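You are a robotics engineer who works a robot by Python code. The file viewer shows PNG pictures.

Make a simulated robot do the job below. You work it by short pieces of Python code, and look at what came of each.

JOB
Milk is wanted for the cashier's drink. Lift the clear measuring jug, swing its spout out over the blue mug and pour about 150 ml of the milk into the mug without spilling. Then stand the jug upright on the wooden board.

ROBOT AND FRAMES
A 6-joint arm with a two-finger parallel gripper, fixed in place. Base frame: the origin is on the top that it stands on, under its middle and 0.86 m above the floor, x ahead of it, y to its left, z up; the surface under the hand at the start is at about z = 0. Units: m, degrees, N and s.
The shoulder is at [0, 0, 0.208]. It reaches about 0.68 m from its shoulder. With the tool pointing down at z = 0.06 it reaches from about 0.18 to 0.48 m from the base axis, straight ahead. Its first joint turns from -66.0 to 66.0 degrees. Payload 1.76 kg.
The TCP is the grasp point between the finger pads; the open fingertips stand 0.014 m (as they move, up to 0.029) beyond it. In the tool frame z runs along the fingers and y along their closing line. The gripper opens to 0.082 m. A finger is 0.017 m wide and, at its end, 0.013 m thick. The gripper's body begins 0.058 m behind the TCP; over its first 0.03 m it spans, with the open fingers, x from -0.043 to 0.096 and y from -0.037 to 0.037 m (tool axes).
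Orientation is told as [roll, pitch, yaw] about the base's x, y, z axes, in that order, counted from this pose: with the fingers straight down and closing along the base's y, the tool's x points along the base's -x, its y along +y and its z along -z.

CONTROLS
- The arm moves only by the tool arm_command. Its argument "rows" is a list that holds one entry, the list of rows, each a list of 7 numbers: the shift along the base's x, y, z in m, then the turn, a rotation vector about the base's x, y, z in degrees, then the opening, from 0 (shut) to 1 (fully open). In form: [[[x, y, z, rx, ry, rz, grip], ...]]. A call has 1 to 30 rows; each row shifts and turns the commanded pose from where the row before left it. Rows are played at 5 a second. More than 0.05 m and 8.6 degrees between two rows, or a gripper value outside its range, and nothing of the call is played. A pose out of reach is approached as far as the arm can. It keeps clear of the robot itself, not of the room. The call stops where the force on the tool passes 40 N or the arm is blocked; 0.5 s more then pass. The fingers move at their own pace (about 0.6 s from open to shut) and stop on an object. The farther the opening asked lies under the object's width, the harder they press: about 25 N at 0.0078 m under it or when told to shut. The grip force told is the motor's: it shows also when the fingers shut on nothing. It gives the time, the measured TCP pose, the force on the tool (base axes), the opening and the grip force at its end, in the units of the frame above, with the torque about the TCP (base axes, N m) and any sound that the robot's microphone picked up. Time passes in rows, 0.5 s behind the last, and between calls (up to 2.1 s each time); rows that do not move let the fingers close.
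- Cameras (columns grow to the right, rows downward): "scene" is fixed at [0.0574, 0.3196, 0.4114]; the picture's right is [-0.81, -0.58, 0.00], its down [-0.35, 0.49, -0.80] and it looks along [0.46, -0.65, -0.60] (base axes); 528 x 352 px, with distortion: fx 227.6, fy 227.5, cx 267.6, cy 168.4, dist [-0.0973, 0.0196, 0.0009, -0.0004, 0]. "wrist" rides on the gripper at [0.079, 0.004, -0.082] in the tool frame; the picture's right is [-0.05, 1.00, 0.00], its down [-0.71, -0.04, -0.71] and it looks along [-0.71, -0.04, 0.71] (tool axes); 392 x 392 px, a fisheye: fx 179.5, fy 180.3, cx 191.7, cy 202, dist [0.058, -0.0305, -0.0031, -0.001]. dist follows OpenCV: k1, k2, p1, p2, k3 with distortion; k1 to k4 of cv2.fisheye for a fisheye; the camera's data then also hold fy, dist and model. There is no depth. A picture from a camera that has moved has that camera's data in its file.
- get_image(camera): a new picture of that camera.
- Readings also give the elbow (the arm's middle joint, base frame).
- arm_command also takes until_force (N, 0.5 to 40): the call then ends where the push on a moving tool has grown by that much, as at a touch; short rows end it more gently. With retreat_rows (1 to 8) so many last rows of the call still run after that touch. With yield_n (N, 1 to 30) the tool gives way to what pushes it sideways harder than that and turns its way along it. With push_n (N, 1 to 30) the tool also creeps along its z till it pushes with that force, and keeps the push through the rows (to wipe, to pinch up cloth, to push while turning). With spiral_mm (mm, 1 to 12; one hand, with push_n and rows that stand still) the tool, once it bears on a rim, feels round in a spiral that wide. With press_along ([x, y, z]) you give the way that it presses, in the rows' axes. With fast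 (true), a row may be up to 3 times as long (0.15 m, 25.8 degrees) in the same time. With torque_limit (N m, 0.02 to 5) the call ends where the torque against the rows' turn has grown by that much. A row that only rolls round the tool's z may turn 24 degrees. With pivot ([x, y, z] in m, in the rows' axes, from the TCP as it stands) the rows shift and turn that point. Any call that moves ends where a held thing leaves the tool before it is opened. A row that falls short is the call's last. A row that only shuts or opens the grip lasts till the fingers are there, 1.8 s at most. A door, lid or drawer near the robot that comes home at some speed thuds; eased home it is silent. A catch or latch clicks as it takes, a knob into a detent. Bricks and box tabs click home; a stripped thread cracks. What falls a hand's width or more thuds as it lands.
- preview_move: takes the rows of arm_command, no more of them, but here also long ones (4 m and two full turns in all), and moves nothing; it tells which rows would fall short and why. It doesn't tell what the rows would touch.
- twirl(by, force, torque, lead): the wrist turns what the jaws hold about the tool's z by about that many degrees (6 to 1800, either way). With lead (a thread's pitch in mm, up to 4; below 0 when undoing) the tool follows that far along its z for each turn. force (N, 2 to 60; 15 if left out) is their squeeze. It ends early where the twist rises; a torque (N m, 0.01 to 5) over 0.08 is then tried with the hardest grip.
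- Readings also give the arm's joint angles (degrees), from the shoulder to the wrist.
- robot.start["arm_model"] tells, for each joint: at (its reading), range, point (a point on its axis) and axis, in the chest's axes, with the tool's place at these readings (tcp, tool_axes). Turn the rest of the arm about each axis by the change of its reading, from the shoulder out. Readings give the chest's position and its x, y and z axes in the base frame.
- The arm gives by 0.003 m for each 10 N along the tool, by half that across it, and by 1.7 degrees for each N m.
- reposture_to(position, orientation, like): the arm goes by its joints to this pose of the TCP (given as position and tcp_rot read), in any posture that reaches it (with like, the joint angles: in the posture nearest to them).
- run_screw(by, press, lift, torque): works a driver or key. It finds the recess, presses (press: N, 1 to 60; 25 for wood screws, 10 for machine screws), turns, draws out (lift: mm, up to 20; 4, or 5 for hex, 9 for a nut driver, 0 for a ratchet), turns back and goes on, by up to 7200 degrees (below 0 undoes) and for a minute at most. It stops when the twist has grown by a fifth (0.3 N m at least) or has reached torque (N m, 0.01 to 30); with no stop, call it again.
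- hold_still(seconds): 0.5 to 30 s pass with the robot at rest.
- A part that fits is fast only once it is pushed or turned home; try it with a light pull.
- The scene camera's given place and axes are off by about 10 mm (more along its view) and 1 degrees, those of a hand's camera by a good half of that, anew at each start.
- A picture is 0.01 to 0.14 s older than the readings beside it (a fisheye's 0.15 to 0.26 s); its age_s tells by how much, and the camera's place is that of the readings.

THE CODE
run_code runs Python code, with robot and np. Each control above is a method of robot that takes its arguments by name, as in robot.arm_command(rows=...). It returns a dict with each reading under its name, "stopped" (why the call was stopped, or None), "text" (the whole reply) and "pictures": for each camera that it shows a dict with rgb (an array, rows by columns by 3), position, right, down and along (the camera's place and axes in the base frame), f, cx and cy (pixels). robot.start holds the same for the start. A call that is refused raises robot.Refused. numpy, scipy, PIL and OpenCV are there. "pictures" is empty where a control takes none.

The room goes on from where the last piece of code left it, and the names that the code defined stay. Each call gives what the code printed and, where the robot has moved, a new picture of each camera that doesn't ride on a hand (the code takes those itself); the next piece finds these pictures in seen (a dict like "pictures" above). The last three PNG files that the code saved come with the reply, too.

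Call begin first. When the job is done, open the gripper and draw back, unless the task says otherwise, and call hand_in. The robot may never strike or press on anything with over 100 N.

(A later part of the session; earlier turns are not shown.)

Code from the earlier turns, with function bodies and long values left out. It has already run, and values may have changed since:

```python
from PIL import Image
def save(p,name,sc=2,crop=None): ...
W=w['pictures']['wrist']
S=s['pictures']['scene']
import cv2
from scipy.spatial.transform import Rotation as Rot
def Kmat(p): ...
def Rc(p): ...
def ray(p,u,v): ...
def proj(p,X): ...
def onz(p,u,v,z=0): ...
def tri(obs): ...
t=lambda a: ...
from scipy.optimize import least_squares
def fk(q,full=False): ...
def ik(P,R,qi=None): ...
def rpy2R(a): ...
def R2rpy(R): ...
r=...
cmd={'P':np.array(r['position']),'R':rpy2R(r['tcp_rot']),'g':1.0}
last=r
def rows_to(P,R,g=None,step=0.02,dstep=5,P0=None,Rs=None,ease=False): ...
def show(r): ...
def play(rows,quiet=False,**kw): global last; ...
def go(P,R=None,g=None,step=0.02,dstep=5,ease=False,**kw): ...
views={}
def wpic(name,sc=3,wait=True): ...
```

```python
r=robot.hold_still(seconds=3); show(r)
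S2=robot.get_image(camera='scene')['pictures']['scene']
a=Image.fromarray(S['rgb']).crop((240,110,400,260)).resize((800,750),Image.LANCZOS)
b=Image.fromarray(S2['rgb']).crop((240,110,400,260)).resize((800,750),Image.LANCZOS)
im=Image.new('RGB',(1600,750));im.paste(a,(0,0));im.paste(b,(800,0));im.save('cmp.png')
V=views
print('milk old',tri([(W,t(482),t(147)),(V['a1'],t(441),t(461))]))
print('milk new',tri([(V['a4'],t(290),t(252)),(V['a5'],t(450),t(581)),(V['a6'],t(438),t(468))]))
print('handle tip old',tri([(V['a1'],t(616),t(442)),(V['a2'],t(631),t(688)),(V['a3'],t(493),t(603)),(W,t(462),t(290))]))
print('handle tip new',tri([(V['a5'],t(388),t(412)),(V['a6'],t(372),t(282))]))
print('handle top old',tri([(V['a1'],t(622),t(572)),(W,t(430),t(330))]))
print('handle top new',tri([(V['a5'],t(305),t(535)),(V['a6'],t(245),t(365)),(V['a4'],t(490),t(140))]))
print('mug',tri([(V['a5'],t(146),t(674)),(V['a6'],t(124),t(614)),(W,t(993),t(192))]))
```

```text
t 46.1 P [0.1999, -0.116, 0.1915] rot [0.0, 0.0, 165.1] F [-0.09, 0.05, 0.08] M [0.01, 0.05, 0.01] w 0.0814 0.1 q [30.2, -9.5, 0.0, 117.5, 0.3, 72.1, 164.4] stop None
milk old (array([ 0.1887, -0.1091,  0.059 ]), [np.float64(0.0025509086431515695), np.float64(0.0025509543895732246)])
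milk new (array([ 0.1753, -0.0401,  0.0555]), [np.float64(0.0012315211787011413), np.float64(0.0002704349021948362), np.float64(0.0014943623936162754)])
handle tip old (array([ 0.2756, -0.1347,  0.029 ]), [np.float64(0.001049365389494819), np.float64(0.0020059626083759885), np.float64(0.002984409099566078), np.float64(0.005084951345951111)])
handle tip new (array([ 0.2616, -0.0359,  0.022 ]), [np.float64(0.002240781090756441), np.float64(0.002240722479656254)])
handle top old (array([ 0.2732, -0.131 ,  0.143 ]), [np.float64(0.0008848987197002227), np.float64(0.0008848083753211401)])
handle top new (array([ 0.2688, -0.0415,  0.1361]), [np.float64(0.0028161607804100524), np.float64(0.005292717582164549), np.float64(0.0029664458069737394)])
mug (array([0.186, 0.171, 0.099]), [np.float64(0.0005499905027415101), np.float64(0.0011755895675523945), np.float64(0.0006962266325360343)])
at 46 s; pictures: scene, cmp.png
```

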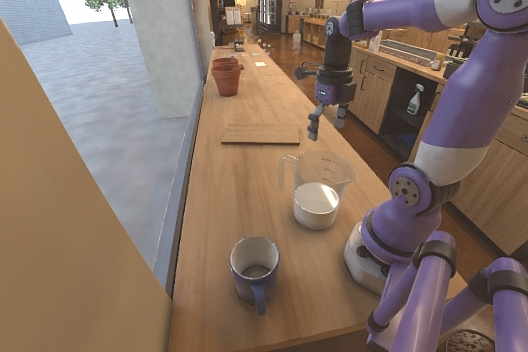

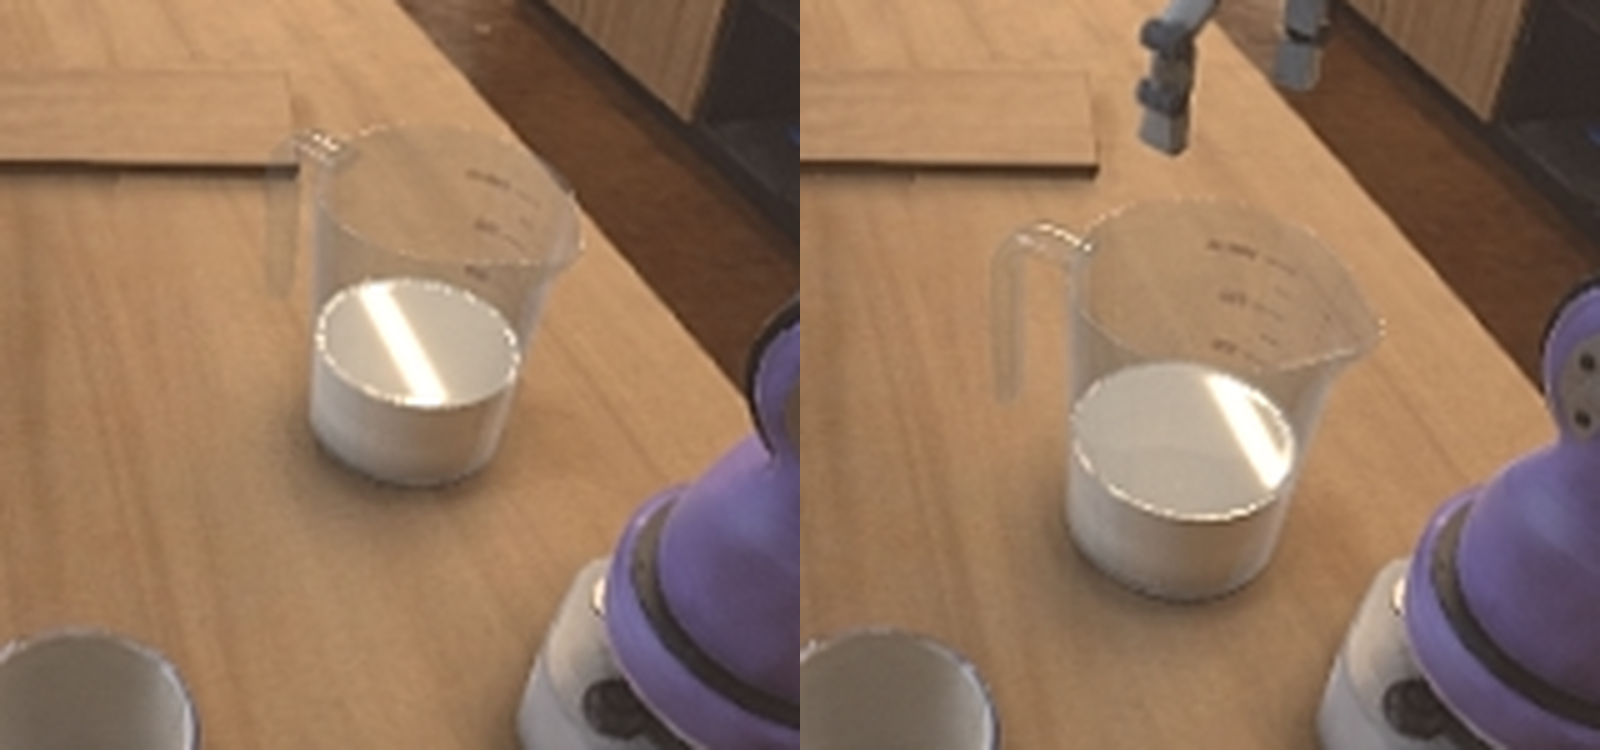

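```python
def spic(name):
    p=robot.get_image(camera='scene')['pictures']['scene']; views[name]=p; return p
def wpic(name,sc=3,wait=True):
    if wait: r=robot.hold_still(seconds=0.6)
    o=robot.get_image(camera='wrist'); p=o['pictures']['wrist']; views[name]=p; save(p,name+'.png',sc)
    if wait: p['tcp']=np.array(r['position']);p['rot']=np.array(r['tcp_rot']);p['q']=r['joint angles']
    return p
go([0.20,-0.115,0.22],[0,0,-178],quiet=True)
go([0.25,-0.04,0.21],[0,0,-178],quiet=True)
wpic('b1');spic('sb1')
go([0.18,-0.04,0.21],[0,0,-178],quiet=True)
wpic('b2');spic('sb2')
go([0.21,-0.04,0.21],[0,0,-90])
wpic('b3');spic('sb3');
```

```text
t 54.9 P [0.2099, -0.0405, 0.2126] rot [-0.3, 0.1, -89.5] F [0.6, -0.2, -0.4] M [-0.02, -0.02, 0.03] w 0.0814 0.1 q [11.2, -14.6, 0.0, 117.4, -0.2, 77.4, 78.6] stop None
  >> joints allow a turn about the tool's z of: [90.0, -250.0]
at 55 s; pictures: scene, b1.png, b2.png, b3.png
```

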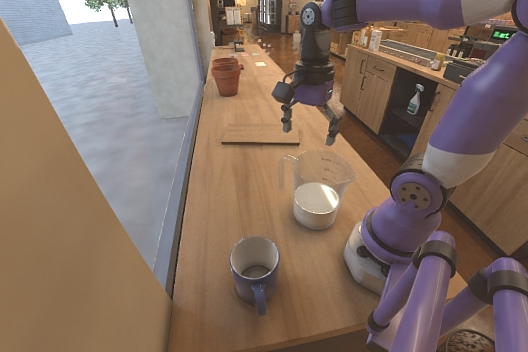

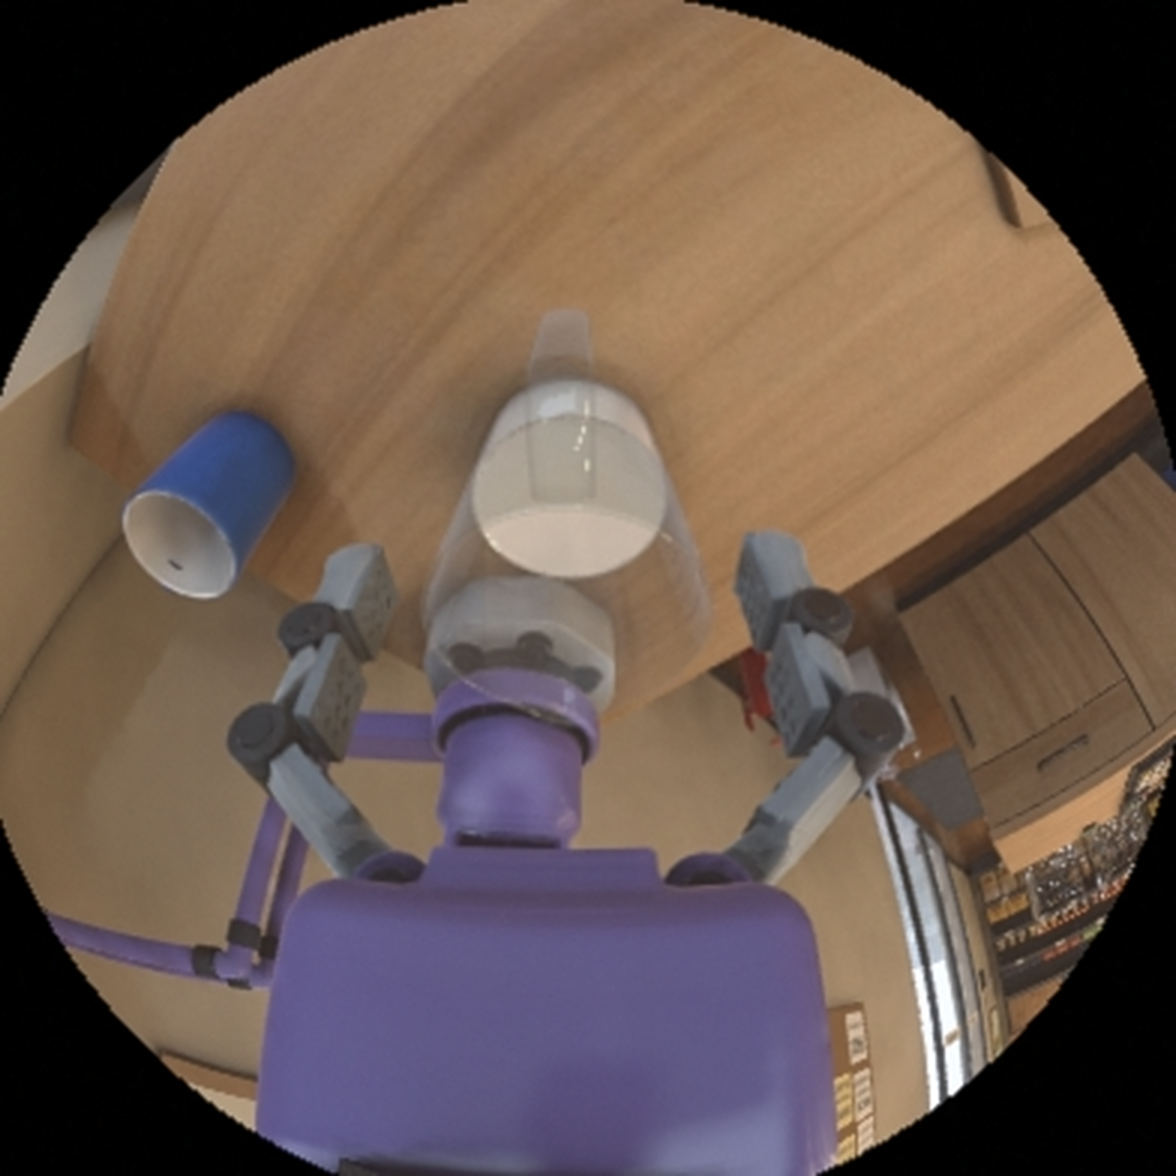

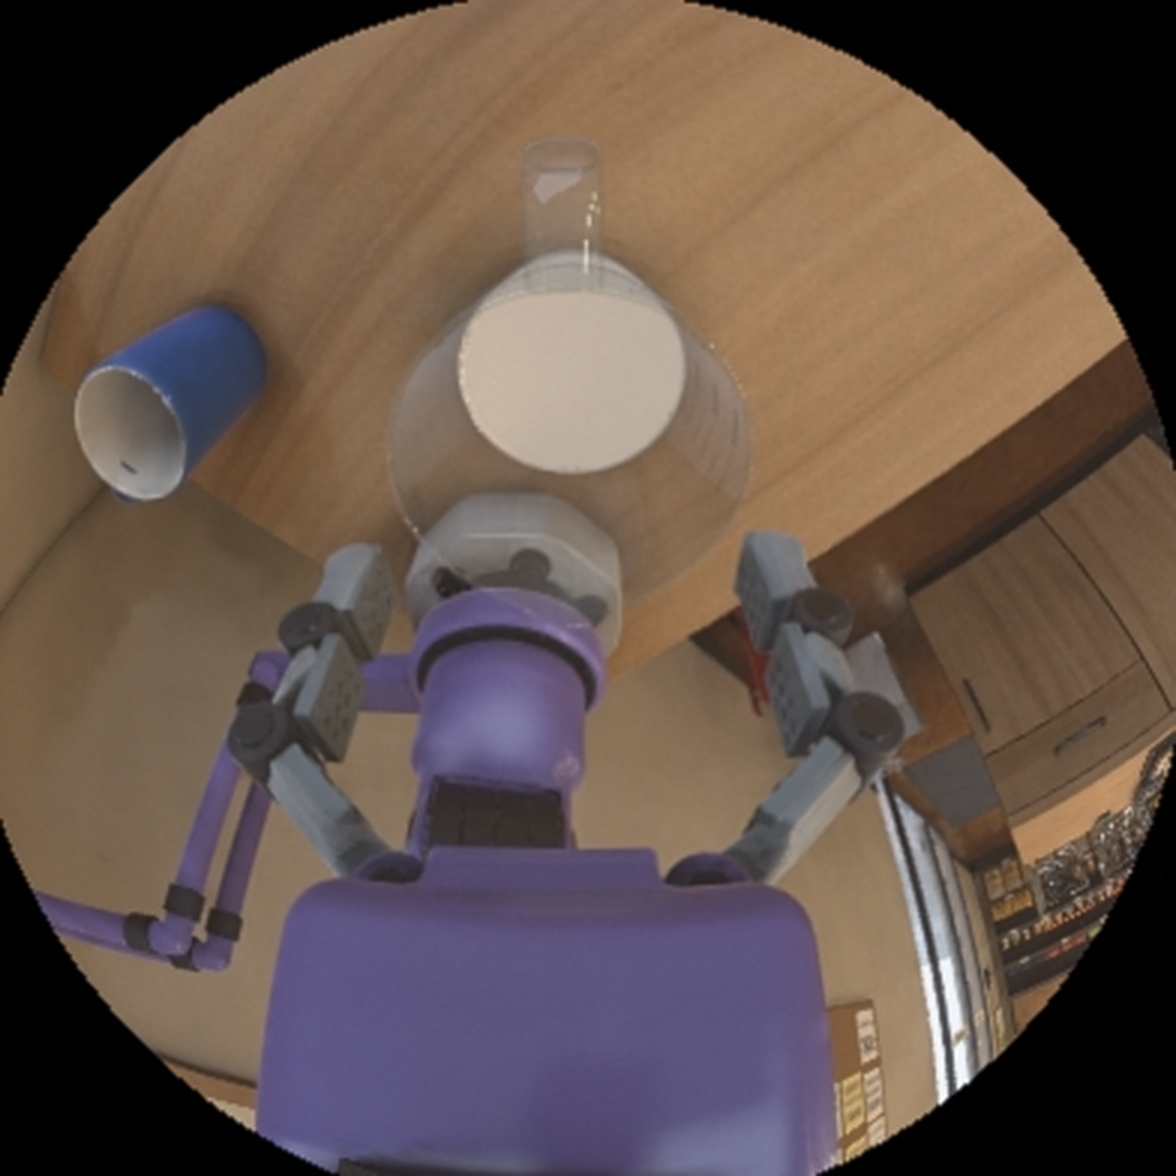

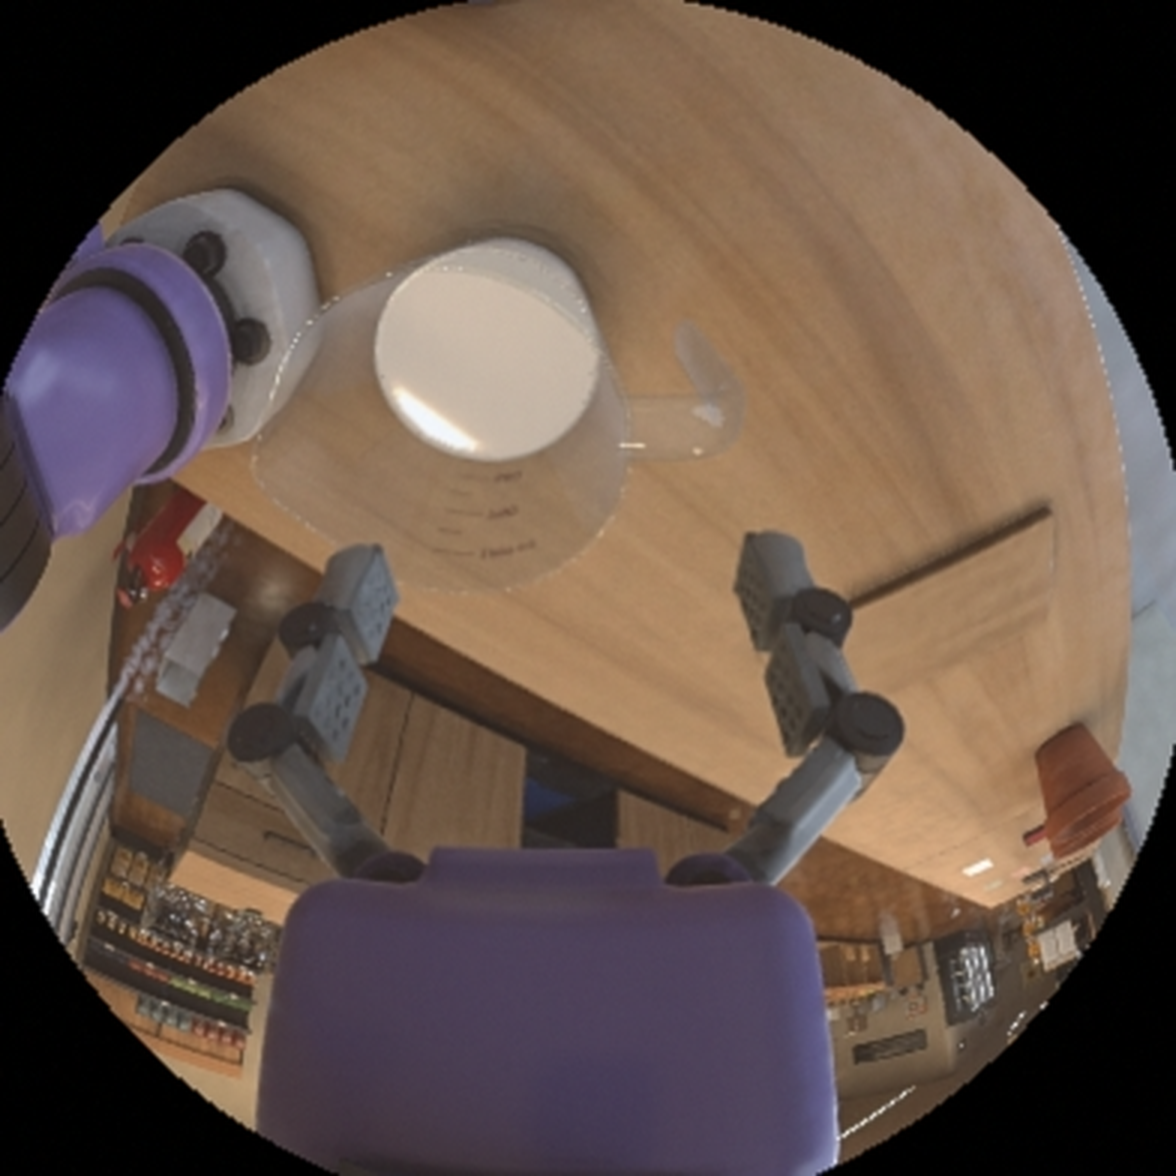

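```python
go([0.29,-0.04,0.21],[0,0,0],quiet=True)
wpic('b4');spic('sb4')
go([0.27,0.0,0.21],[0,0,90],quiet=True)
wpic('b5');spic('sb5')
go([0.195,0.17,0.19],[0,0,90])
wpic('b6');spic('sb6');
```

```text
t 67.1 P [0.1944, 0.1676, 0.1908] rot [0.0, 0.2, 90.2] F [0.1, 0.2, 0.4] M [0.03, 0.02, 0.02] w 0.0814 0.0 q [-41.1, -3.3, 0.0, 111.4, 0.5, 72.1, -49.6] stop None
  >> joints allow a turn about the tool's z of: [220.0, -120.0]
at 68 s; pictures: scene, b4.png, b5.png, b6.png
```

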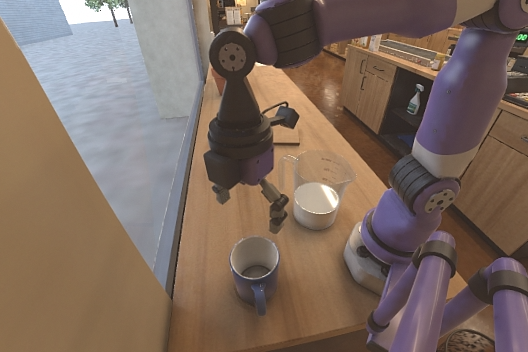

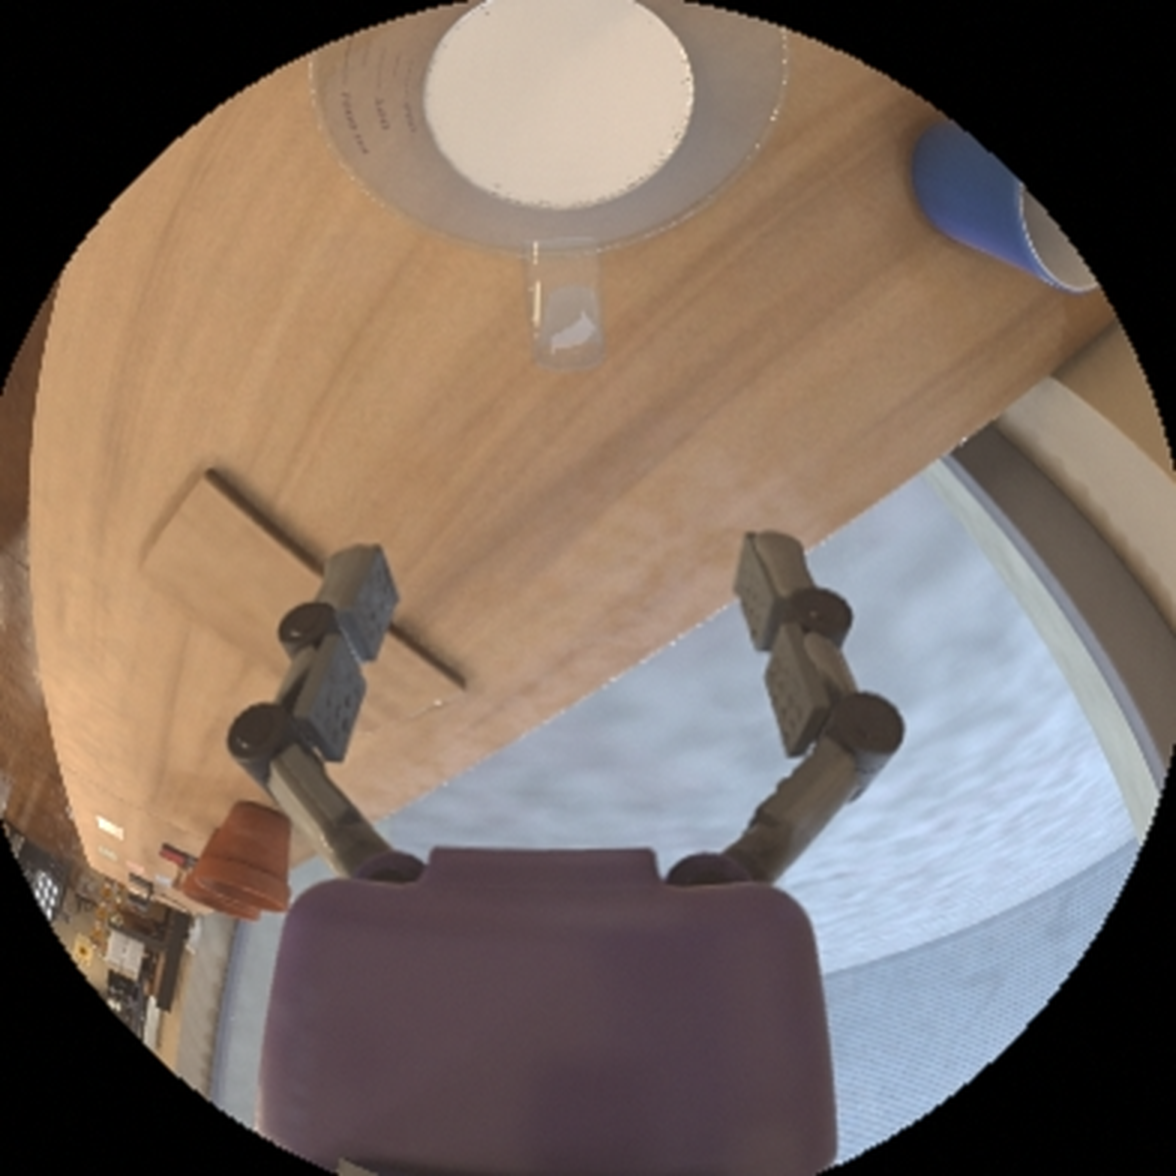

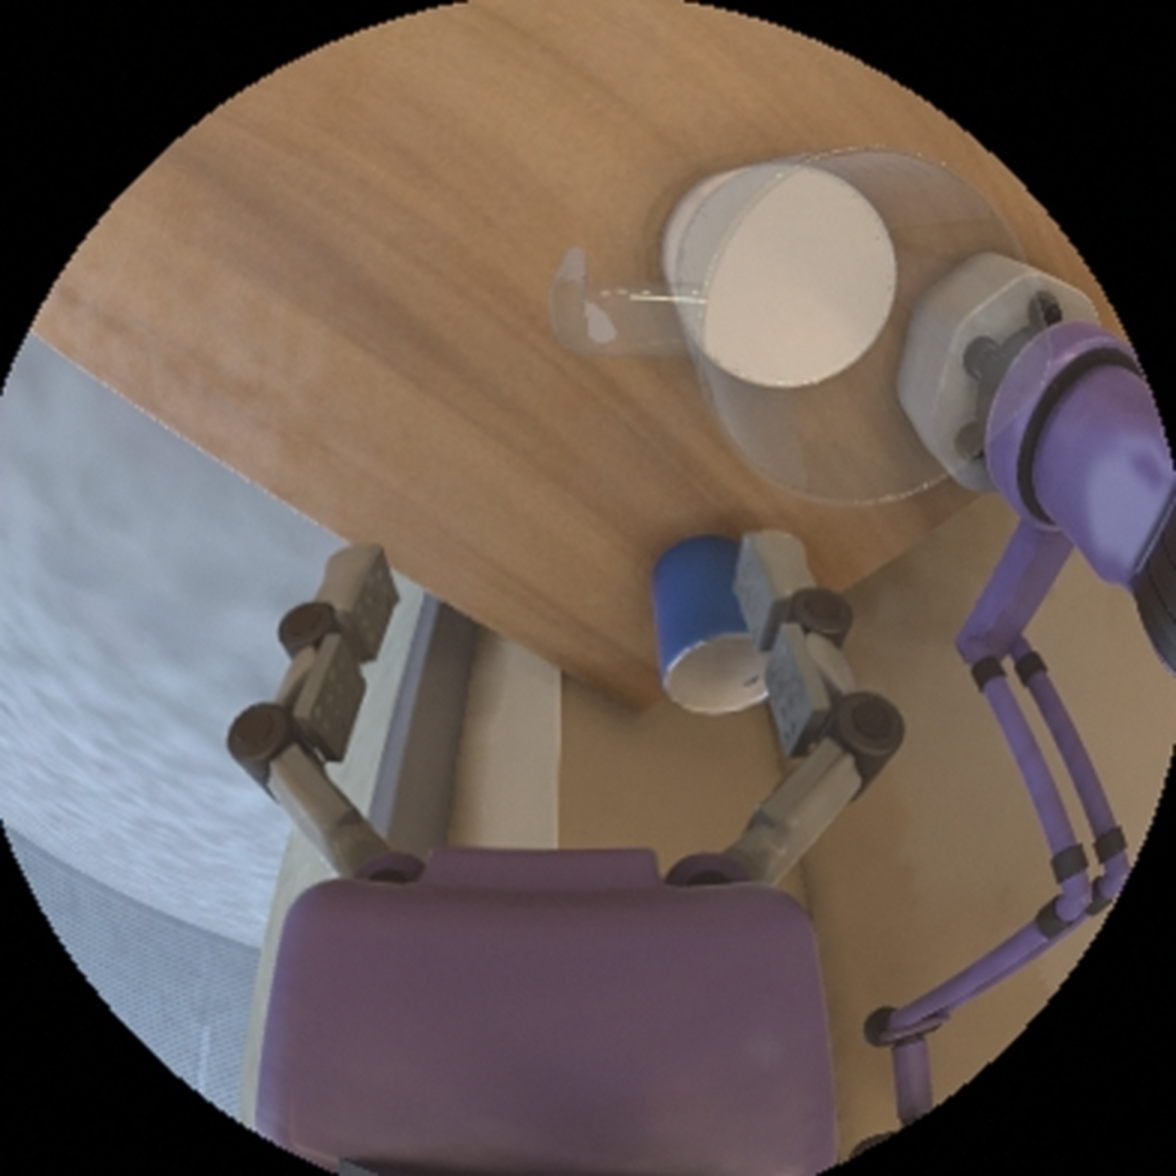

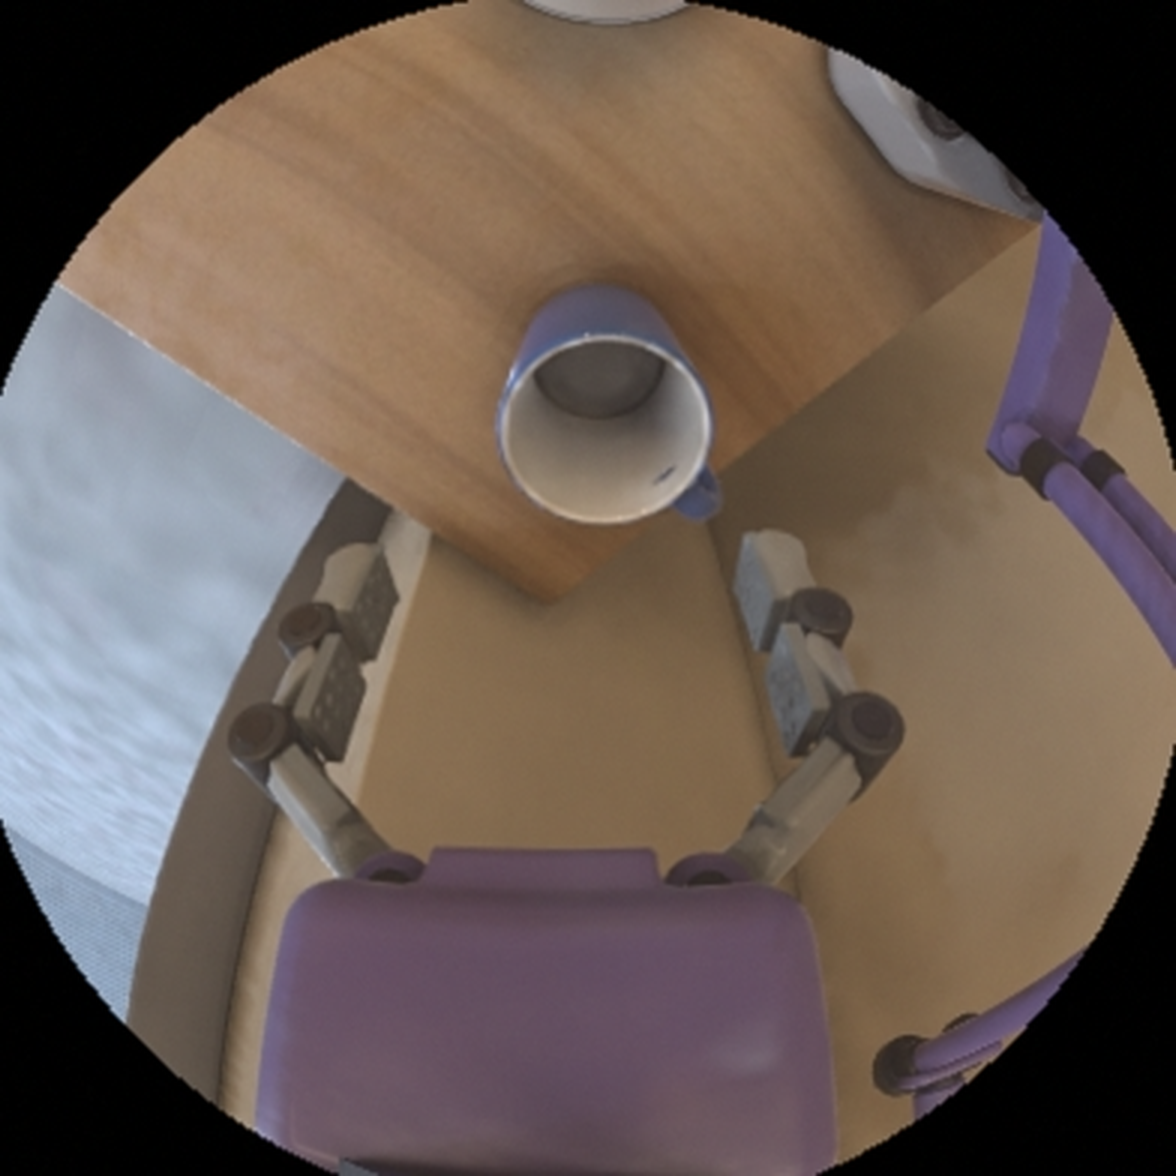

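```python
from scipy.ndimage import map_coordinates, gaussian_filter
from PIL import ImageDraw
views['W']=W; views['S']=S
def cor(p,x):
    q=dict(p); R=Rc(p)
    d=x[:6] if p['model']=='fisheye' else x[6:12]
    q['position']=p['position']+R@d[:3]; R2=R@Rot.from_rotvec(d[3:]).as_matrix()
    q['right'],q['down'],q['along']=R2.T
    return q
def circ(c,n=72,a=None):
    a=np.linspace(0,2*np.pi,n,endpoint=False) if a is None else a
    return np.c_[c[0]+c[3]*np.cos(a),c[1]+c[3]*np.sin(a),c[2]+0*a]
def overlay(p,curves,name=None,sc=6,crop=None,pad=15,pts=None):
    uv=[proj(p,c) for c in curves]
    if crop is None:
        al=np.vstack(uv);crop=(int(al[:,0].min()-pad),int(al[:,1].min()-pad),int(al[:,0].max()+pad),int(al[:,1].max()+pad))
    im=Image.fromarray(p['rgb']).crop(crop);im=im.resize((im.width*sc,im.height*sc),Image.BICUBIC);d=ImageDraw.Draw(im)
    cols=['red','lime','cyan','yellow','magenta','blue','orange']
    for k,u in enumerate(uv):
        for a,b in (u-np.array(crop[:2])+0.5)*sc: d.ellipse([a-1,b-1,a+1,b+1],fill=cols[k%7])
    if pts is not None:
        for a,b in (np.array(pts)-np.array(crop[:2])+0.5)*sc: d.ellipse([a-1,b-1,a+1,b+1],fill='black')
    if name: im.save(name)
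    return im
def sheet(ims,name,w=500,nc=3):
    ims=[i.resize((int(i.width*w/max(i.size)),int(i.height*w/max(i.size))),Image.LANCZOS) for i in ims]
    o=Image.new('RGB',(w*nc,w*((len(ims)+nc-1)//nc)))
    for k,i in enumerate(ims): o.paste(i,(w*(k%nc),w*(k//nc)))
    o.save(name)
# SIFT matches for mount calibration
sift=cv2.SIFT_create(contrastThreshold=0.015)
wn=['W','a1','a2','a3','a4','a5','a6','b1','b2','b3','b4','b5','b6']
stack=np.array([views[n]['rgb'] for n in wn]).astype(float)
mask=np.ones((392,392),np.uint8)*255
yy,xx=np.mgrid[:392,:392]; mask[np.hypot(xx-195.5,yy-195.5)>192]=0
for poly in [[(250,1176),(255,950),(290,880),(225,760),(230,700),(275,610),(325,540),(390,535),(405,600),(375,700),(345,780),(400,845),(700,840),(770,770),(755,660),(728,590),(740,525),(810,530),(860,610),(910,730),(810,880),(845,1176)]]:
    cv2.fillPoly(mask,[(np.array(poly)/3).astype(np.int32)],0)
KP={}
for n in wn:
    g=cv2.resize(cv2.cvtColor(views[n]['rgb'],cv2.COLOR_RGB2GRAY),None,fx=2,fy=2,interpolation=cv2.INTER_CUBIC)
    k,dsc=sift.detectAndCompute(g,cv2.resize(mask,None,fx=2,fy=2,interpolation=cv2.INTER_NEAREST))
    KP[n]=(np.array([(np.array(a.pt)+0.5)/2-0.5 for a in k]),dsc)
print({n:len(KP[n][0]) for n in wn})
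MT=[]
bf=cv2.BFMatcher()
for i,a in enumerate(wn):
    for b in wn[i+1:]:
        c=0
        for m1,m2 in bf.knnMatch(KP[a][1],KP[b][1],k=2):
            if m1.distance<0.7*m2.distance:
                ua,ub=KP[a][0][m1.queryIdx],KP[b][0][m1.trainIdx]
                da,db=ray(views[a],*ua),ray(views[b],*ub); B=views[b]['position']-views[a]['position'];B/=np.linalg.norm(B)
                e=abs(B@np.cross(da,db))
                if e<0.03: MT.append((a,b,Rc(views[a]).T@da,Rc(views[b]).T@db));c+=1
        if c>5: print(a,b,c,end='; ')
print(len(MT))
mug=np.array([0.186,0.171,0.099,0.040]);milk=np.array([0.1753,-0.04,0.0555,0.049])
sheet([overlay(views[n],[circ(mug)]) for n in ['W','a5','a6','b1','b2','b5','b6','S']],'m.png',400,4)
sheet([overlay(views[n],[circ(milk),circ([0.1753,-0.04,0.14,0.062]),circ([0.1753,-0.04,0.0,0.046])]) for n in ['a5','a6','b1','b2','b3','b4','b5','sb5']],'j.png',400,4)
```

```text
{'W': 706, 'a1': 971, 'a2': 647, 'a3': 726, 'a4': 1044, 'a5': 456, 'a6': 501, 'b1': 719, 'b2': 760, 'b3': 1145, 'b4': 656, 'b5': 478, 'b6': 268}
W a1 12; W b3 8; W b4 89; W b5 24; W b6 15; a1 a2 47; a1 a3 52; a1 a4 97; a1 a5 8; a1 a6 12; a1 b1 26; a1 b2 30; a1 b3 83; a1 b4 7; a2 a3 101; a2 a4 45; a2 a5 11; a2 a6 8; a2 b1 6; a2 b3 16; a3 a4 64; a3 a5 8; a3 a6 7; a3 b1 16; a3 b2 19; a3 b3 23; a4 a6 14; a4 b1 36; a4 b2 26; a4 b3 42; a4 b5 6; a5 a6 43; a5 b1 41; a5 b2 30; a6 b1 34; a6 b2 31; a6 b5 7; b1 b2 83; b1 b3 16; b1 b5 6; b2 b3 18; b2 b5 11; b3 b4 20; b4 b5 19; b4 b6 10; b5 b6 19; 1390
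at 68 s; pictures: m.png, j.png
```

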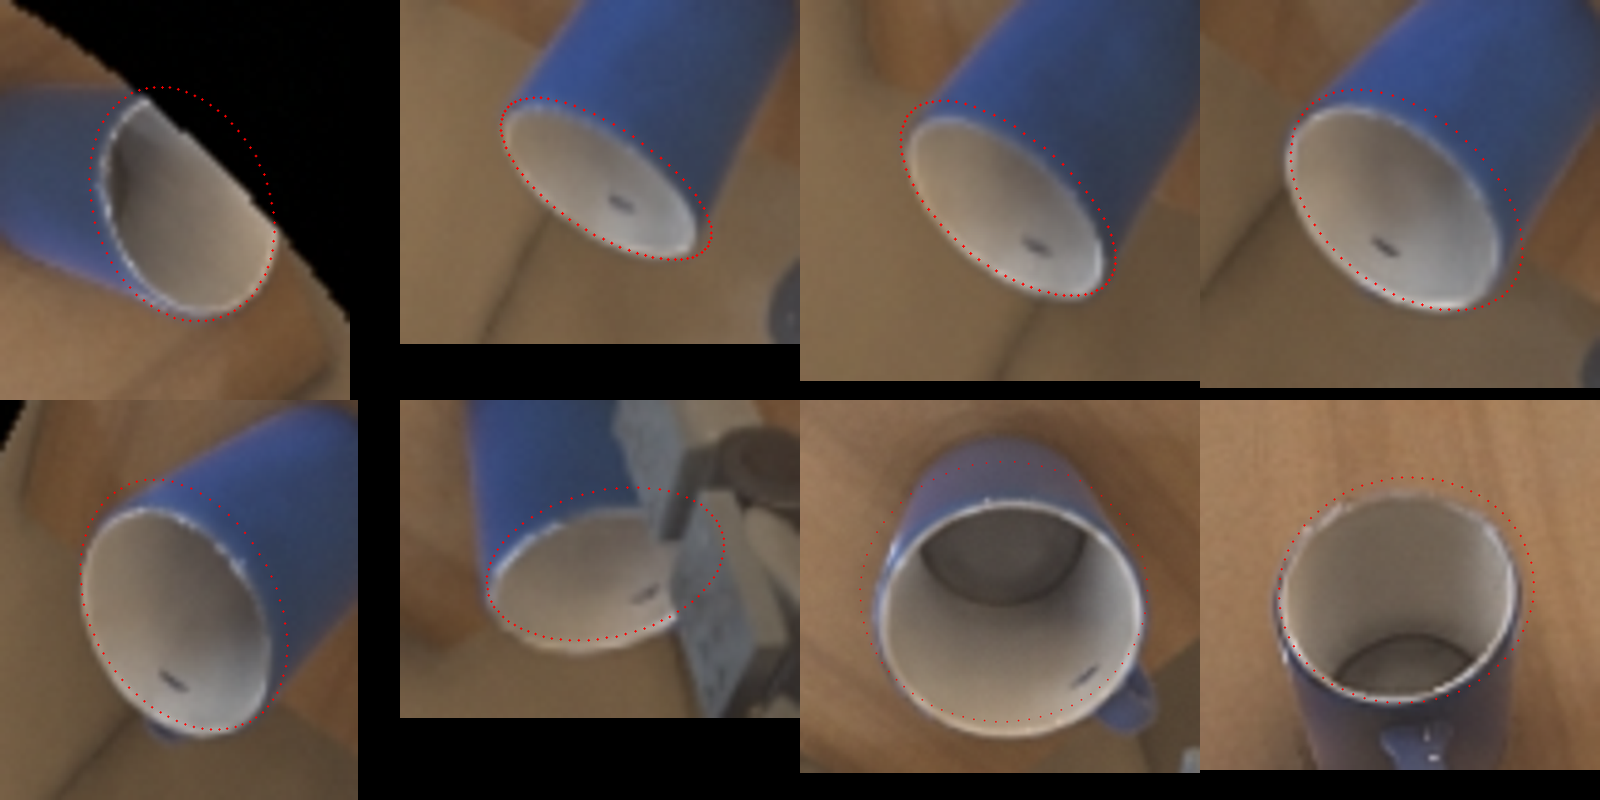

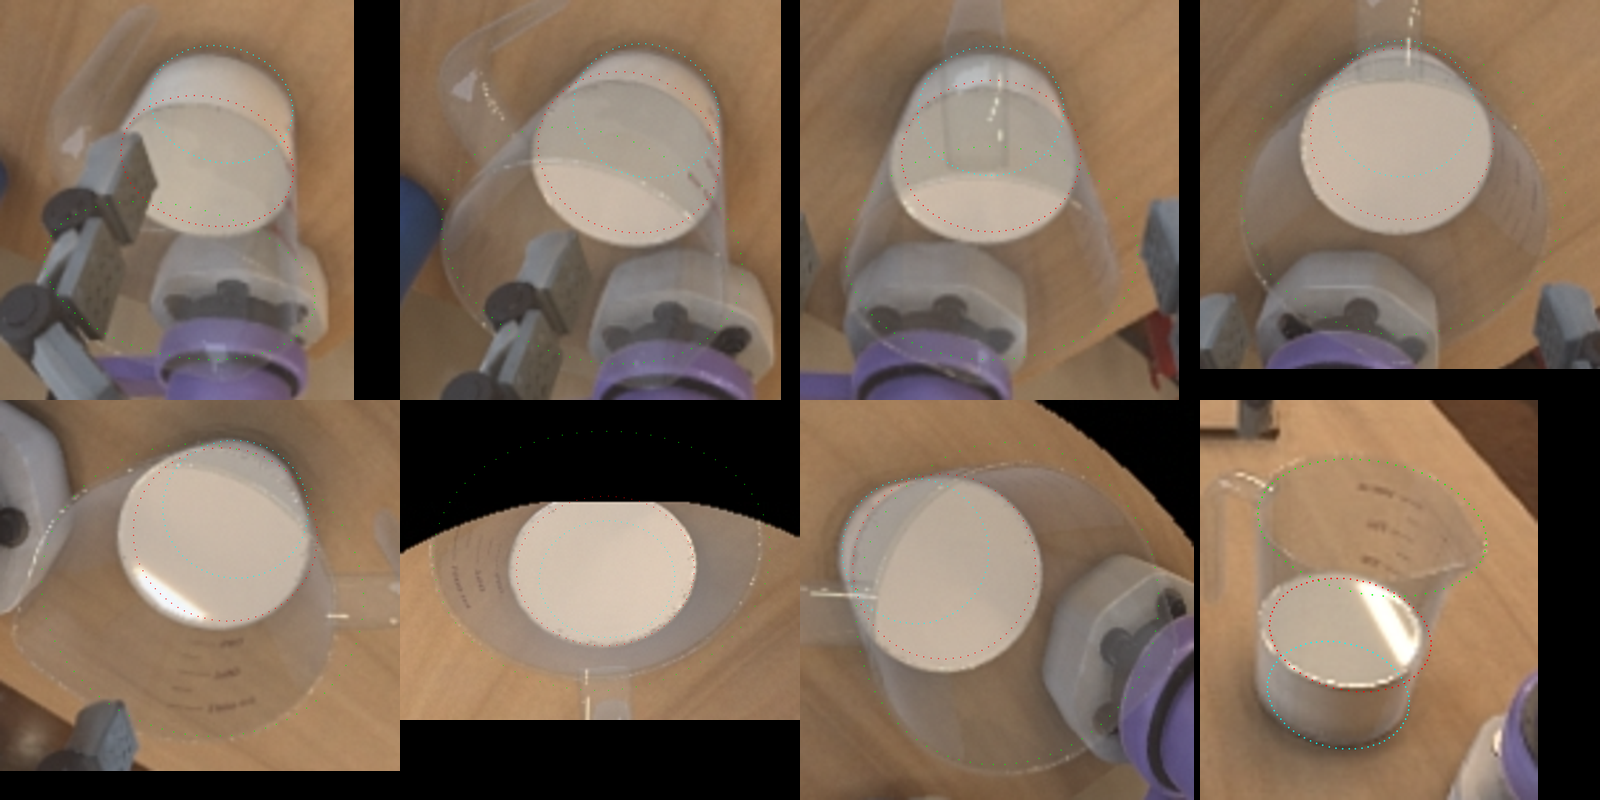

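```python
def edge_pts(p,X,chan,sign,rng_=5,thr=4,ridge=False,keep=None):
    uv=proj(p,X); c=uv.mean(0); tg=np.roll(uv,-1,0)-np.roll(uv,1,0); nr=np.c_[tg[:,1],-tg[:,0]]; nr/=np.linalg.norm(nr,axis=1)[:,None]
    nr*=np.sign(((uv-c)*nr).sum(1))[:,None]
    im=gaussian_filter(chan(p['rgb'].astype(float)),0.6); ss=np.arange(-rng_,rng_+.01,0.1); out=[]
    for k,(u,n) in enumerate(zip(uv,nr)):
        if keep is not None and not keep[k]: continue
        pts=u+ss[:,None]*n
        if pts.min()<1 or pts[:,0].max()>im.shape[1]-2 or pts[:,1].max()>im.shape[0]-2: continue
        if p['model']=='fisheye' and mask[pts[:,1].astype(int),pts[:,0].astype(int)].min()==0: continue
        f=lambda o: map_coordinates(im,[pts[:,1]+o*n[1],pts[:,0]+o*n[0]],order=1)
        g=(2*f(0)-f(1.5)-f(-1.5)) if ridge else sign*(f(0.7)-f(-0.7))
        j=g.argmax()
        if g[j]>thr and 0<j<len(ss)-1: out.append(pts[j])
    return np.array(out).reshape(-1,2)
def outside(p,X,Y):
    hull=cv2.convexHull(np.vstack([proj(p,X),proj(p,Y)]).astype(np.float32))
    return np.array([cv2.pointPolygonTest(hull,(float(a),float(b)),True)<0.4 for a,b in proj(p,X)])
def camrays(p,uv): return np.array([Rc(p).T@ray(p,*u) for u in uv]).reshape(-1,3)
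def cres(p,dc,c):
    d=dc@Rc(p).T; lam=(c[2]-p['position'][2])/d[:,2]; X=p['position']+d*lam[:,None]
    a=np.arctan2(X[:,1]-c[1],X[:,0]-c[0]); Q=circ(c,a=a); T=np.c_[-np.sin(a),np.cos(a),0*a]
    v=Q-p['position']; n=np.cross(v,T); n/=np.linalg.norm(n,axis=1)[:,None]
    return (d*n).sum(1)*p['f']
mugv=['W','a5','a6','b1','b2','b5','b6','S']; milkv=['a5','a6','b1','b2','b3','b4','b5','sb5']
xc=np.zeros(12); mug=np.array([0.186,0.173,0.101,0.037]); milk=np.array([0.1745,-0.04,0.058,0.051]); mb=np.array([0.1745,-0.04,0.004,0.046])
vi={n:i for i,n in enumerate(wn)}; dv=np.zeros((len(wn),6))
ia=np.array([vi[m[0]] for m in MT]);ib=np.array([vi[m[1]] for m in MT]);DA=np.array([m[2] for m in MT]);DB=np.array([m[3] for m in MT])
def cv_(n,xc,dv):
    x=xc.copy()
    if n in vi: x[:6]+=dv[vi[n]]
    return cor(views[n],x)
for it,rg in enumerate([5,3,2,1.5]):
    E=[]
    for n in mugv:
        p=cv_(n,xc,dv); E.append((n,0,edge_pts(p,circ(mug),lambda a:a.mean(2),1,rg,6,ridge=True)))
    for n in milkv:
        p=cv_(n,xc,dv)
        E.append((n,1,edge_pts(p,circ(milk),lambda a:a[...,2],-1,rg,8,keep=outside(p,circ(milk),circ(mb)))))
        E.append((n,2,edge_pts(p,circ(mb),lambda a:a[...,2],-1,rg,8,keep=outside(p,circ(mb),circ(milk)))))
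    ER=[(n,k,camrays(views[n],uv)) for n,k,uv in E if len(uv)]
    def unpack(x): return x[:12],x[12:16],x[16:20],np.r_[x[16:18],x[20:22]],x[22:].reshape(-1,6)
    def f(x):
        xc,mg,mk,mb,dv=unpack(x); C={n:cv_(n,xc,dv) for n in set(wn+mugv+milkv)}
        r=[cres(C[n],dc,[mg,mk,mb][k])/0.7 for n,k,dc in ER]
        RR=np.array([Rc(C[n]) for n in wn]);PP=np.array([C[n]['position'] for n in wn])
        da=np.einsum('nij,nj->ni',RR[ia],DA);db=np.einsum('nij,nj->ni',RR[ib],DB);B=PP[ib]-PP[ia];B/=np.linalg.norm(B,axis=1)[:,None]
        e=(B*np.cross(da,db)).sum(1)/np.sqrt((np.cross(B,da)**2).sum(1)+(np.cross(B,db)**2).sum(1))
        r.append(e*180/0.4)
        return np.concatenate(r),np.r_[xc/np.r_[[.004]*3,[.008]*3,[.008]*3,[.015]*3],(dv/np.r_[[.0004]*3,[.0015]*3]).ravel(),(mb[2]-0.003)/0.003]
    def g(x):
        a,b=f(x); return np.r_[np.sign(a)*np.sqrt(np.log1p(a**2)),b]
    o=least_squares(g,np.r_[xc,mug,milk,mb[2:],dv.ravel()],x_scale=1e-3,max_nfev=20)
    xc,mug,milk,mb,dv=unpack(o.x); print(xc,mug,milk,mb,np.median(abs(f(o.x)[0])))
print(dv.std(0))
sheet([overlay(cv_(n,xc,dv),[circ(mug),circ([mug[0],mug[1],0,mug[3]])]) for n in mugv],'m.png',400,4)
sheet([overlay(cv_(n,xc,dv),[circ(milk),circ([*milk[:2],0.14,0.058]),circ(mb)]) for n in milkv],'j.png',400,4)
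```

```text
[ 0.0033 -0.002  -0.0002  0.0049  0.0026 -0.0108 -0.0004  0.0013 -0.0102
 -0.0054  0.0124  0.0031] [0.1812 0.1774 0.0941 0.0366] [ 0.1706 -0.0394  0.0523  0.0522] [ 0.1706 -0.0394  0.003   0.0499] 0.3816297751800925
[ 0.0034 -0.0022 -0.0001  0.0046  0.0029 -0.0112  0.0004  0.0014 -0.0106
 -0.0046  0.0113  0.0048] [0.1811 0.1772 0.0942 0.0366] [ 0.1707 -0.0395  0.0527  0.052 ] [ 0.1707 -0.0395  0.0031  0.0499] 0.3518615715353334
[ 0.0034 -0.0023 -0.0001  0.0045  0.0029 -0.0112 -0.      0.0011 -0.0103
 -0.0057  0.0114  0.0023] [0.1811 0.1772 0.0941 0.0366] [ 0.1707 -0.0395  0.0528  0.0519] [ 0.1707 -0.0395  0.0031  0.0499] 0.3503589609025517
[ 0.0034 -0.0024 -0.0001  0.0045  0.003  -0.0113 -0.0001  0.001  -0.0102
 -0.006   0.0114  0.0019] [0.1811 0.1771 0.0941 0.0366] [ 0.1707 -0.0395  0.0529  0.0519] [ 0.1707 -0.0395  0.0031  0.0499] 0.3402109260087881
[0.0003 0.0003 0.0002 0.001  0.0006 0.0009]
at 68 s; pictures: m.png, j.png
```

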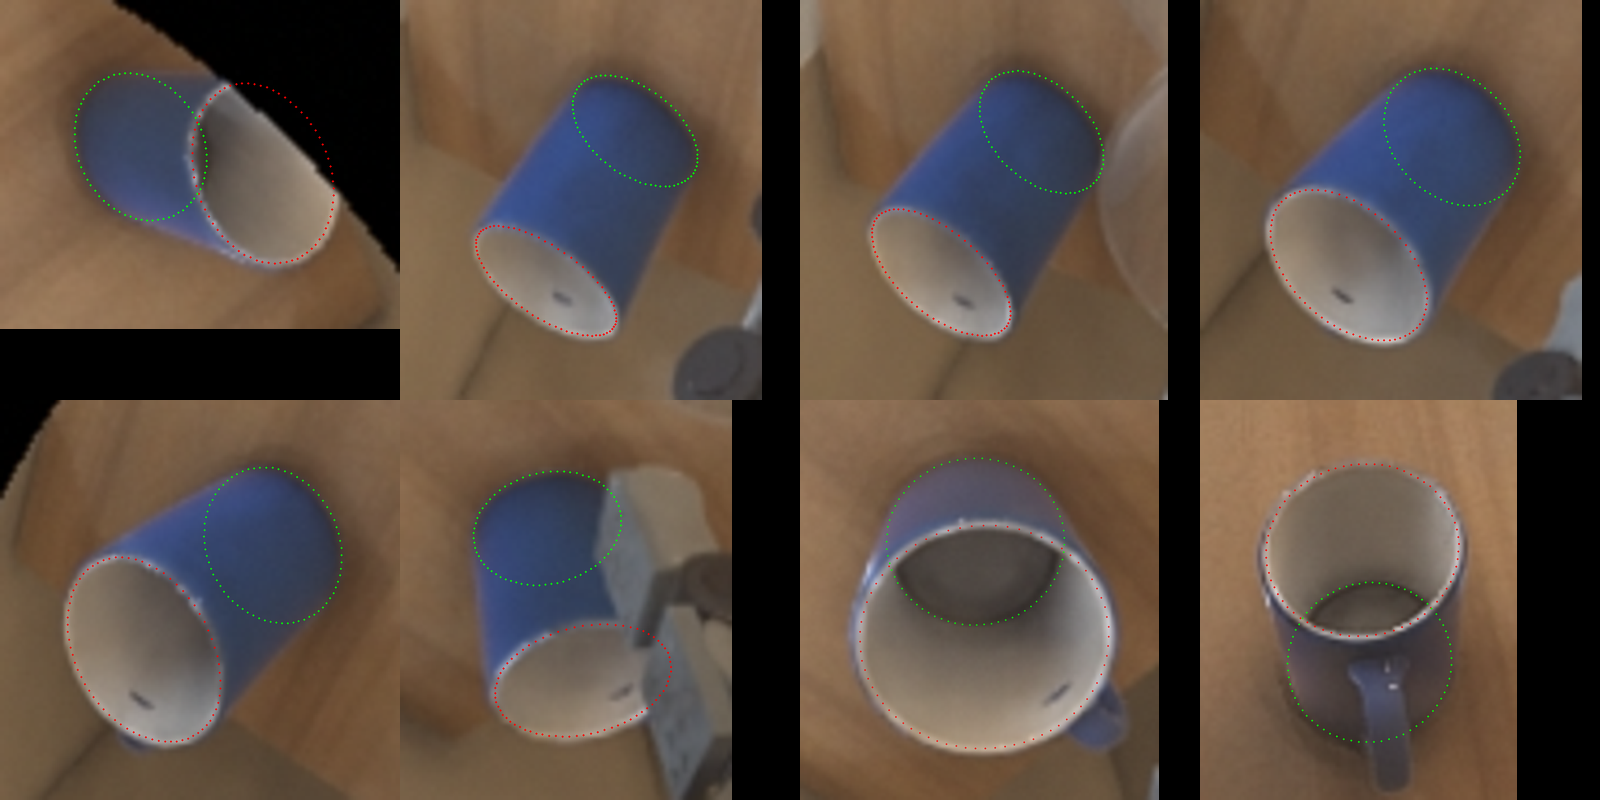

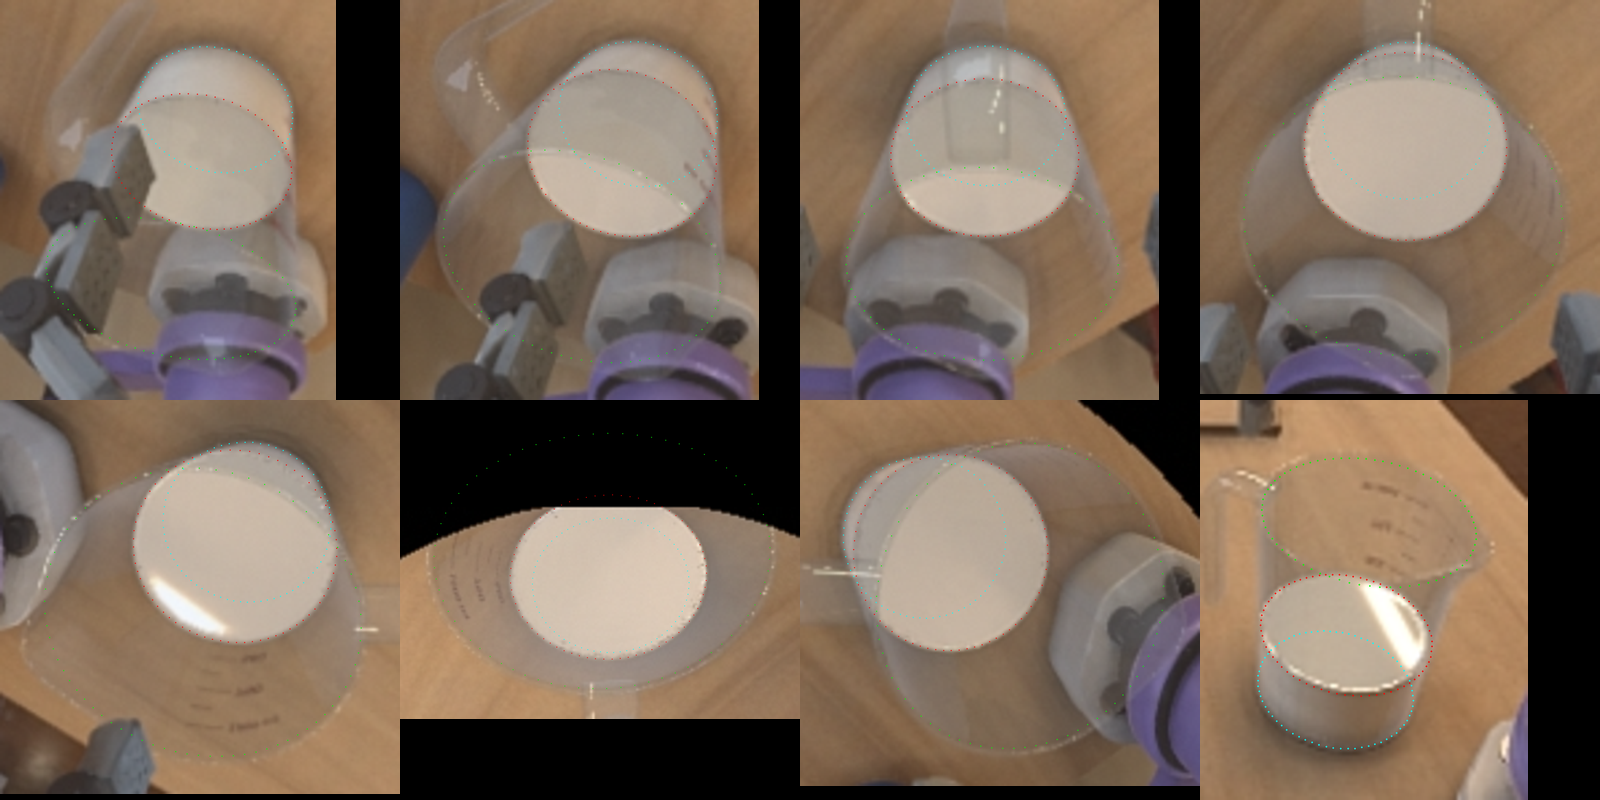

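```python
def C(n): return cv_(n,xc,dv) if isinstance(n,str) else cor(n,xc)
def rect(p,O,ex,ey,xr,yr,res=0.0004,grid=0.01,gain=1.0):
    xs=np.arange(xr[0],xr[1],res); ys=np.arange(yr[1],yr[0],-res)
    X=np.array(O)+xs[None,:,None]*np.array(ex)+ys[:,None,None]*np.array(ey)
    uv=proj(p,X.reshape(-1,3)).reshape(len(ys),len(xs),2).astype(np.float32)
    im=cv2.remap(p['rgb'],uv[...,0],uv[...,1],cv2.INTER_CUBIC)
    if gain!=1:
        f=im.astype(float); lo=cv2.GaussianBlur(f,(0,0),25); im=np.clip(lo+(f-lo)*gain,0,255).astype(np.uint8)
    im=Image.fromarray(im);d=ImageDraw.Draw(im)
    for gx in np.arange(np.ceil(xr[0]/grid),xr[1]/grid):
        for gy in np.arange(np.ceil(yr[0]/grid),yr[1]/grid):
            a=(gx*grid-xr[0])/res;b=(yr[1]-gy*grid)/res; big=(gx%5==0 and gy%5==0); q=2 if big else 0.7
            d.ellipse([a-q,b-q,a+q,b+q],fill='red' if big else 'blue')
            if big: d.text((a+3,b+2),'%.2f,%.2f'%(gx*grid,gy*grid),fill='black')
    return im
sheet([rect(C(n),[0,0,0.14],[1,0,0],[0,1,0],(0.08,0.28),(-0.12,0.04),gain=2) for n in ['b1','b2','b3','b4','b5','sb5']],'r.png',530,3)
sheet([rect(C(n),[0,-0.0395,0],[1,0,0],[0,0,1],(0.08,0.28),(-0.01,0.17),gain=2) for n in ['b3','sb5','a6','a5']],'r2.png',600,2)
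```

```text
at 68 s; pictures: r.png, r2.png
```

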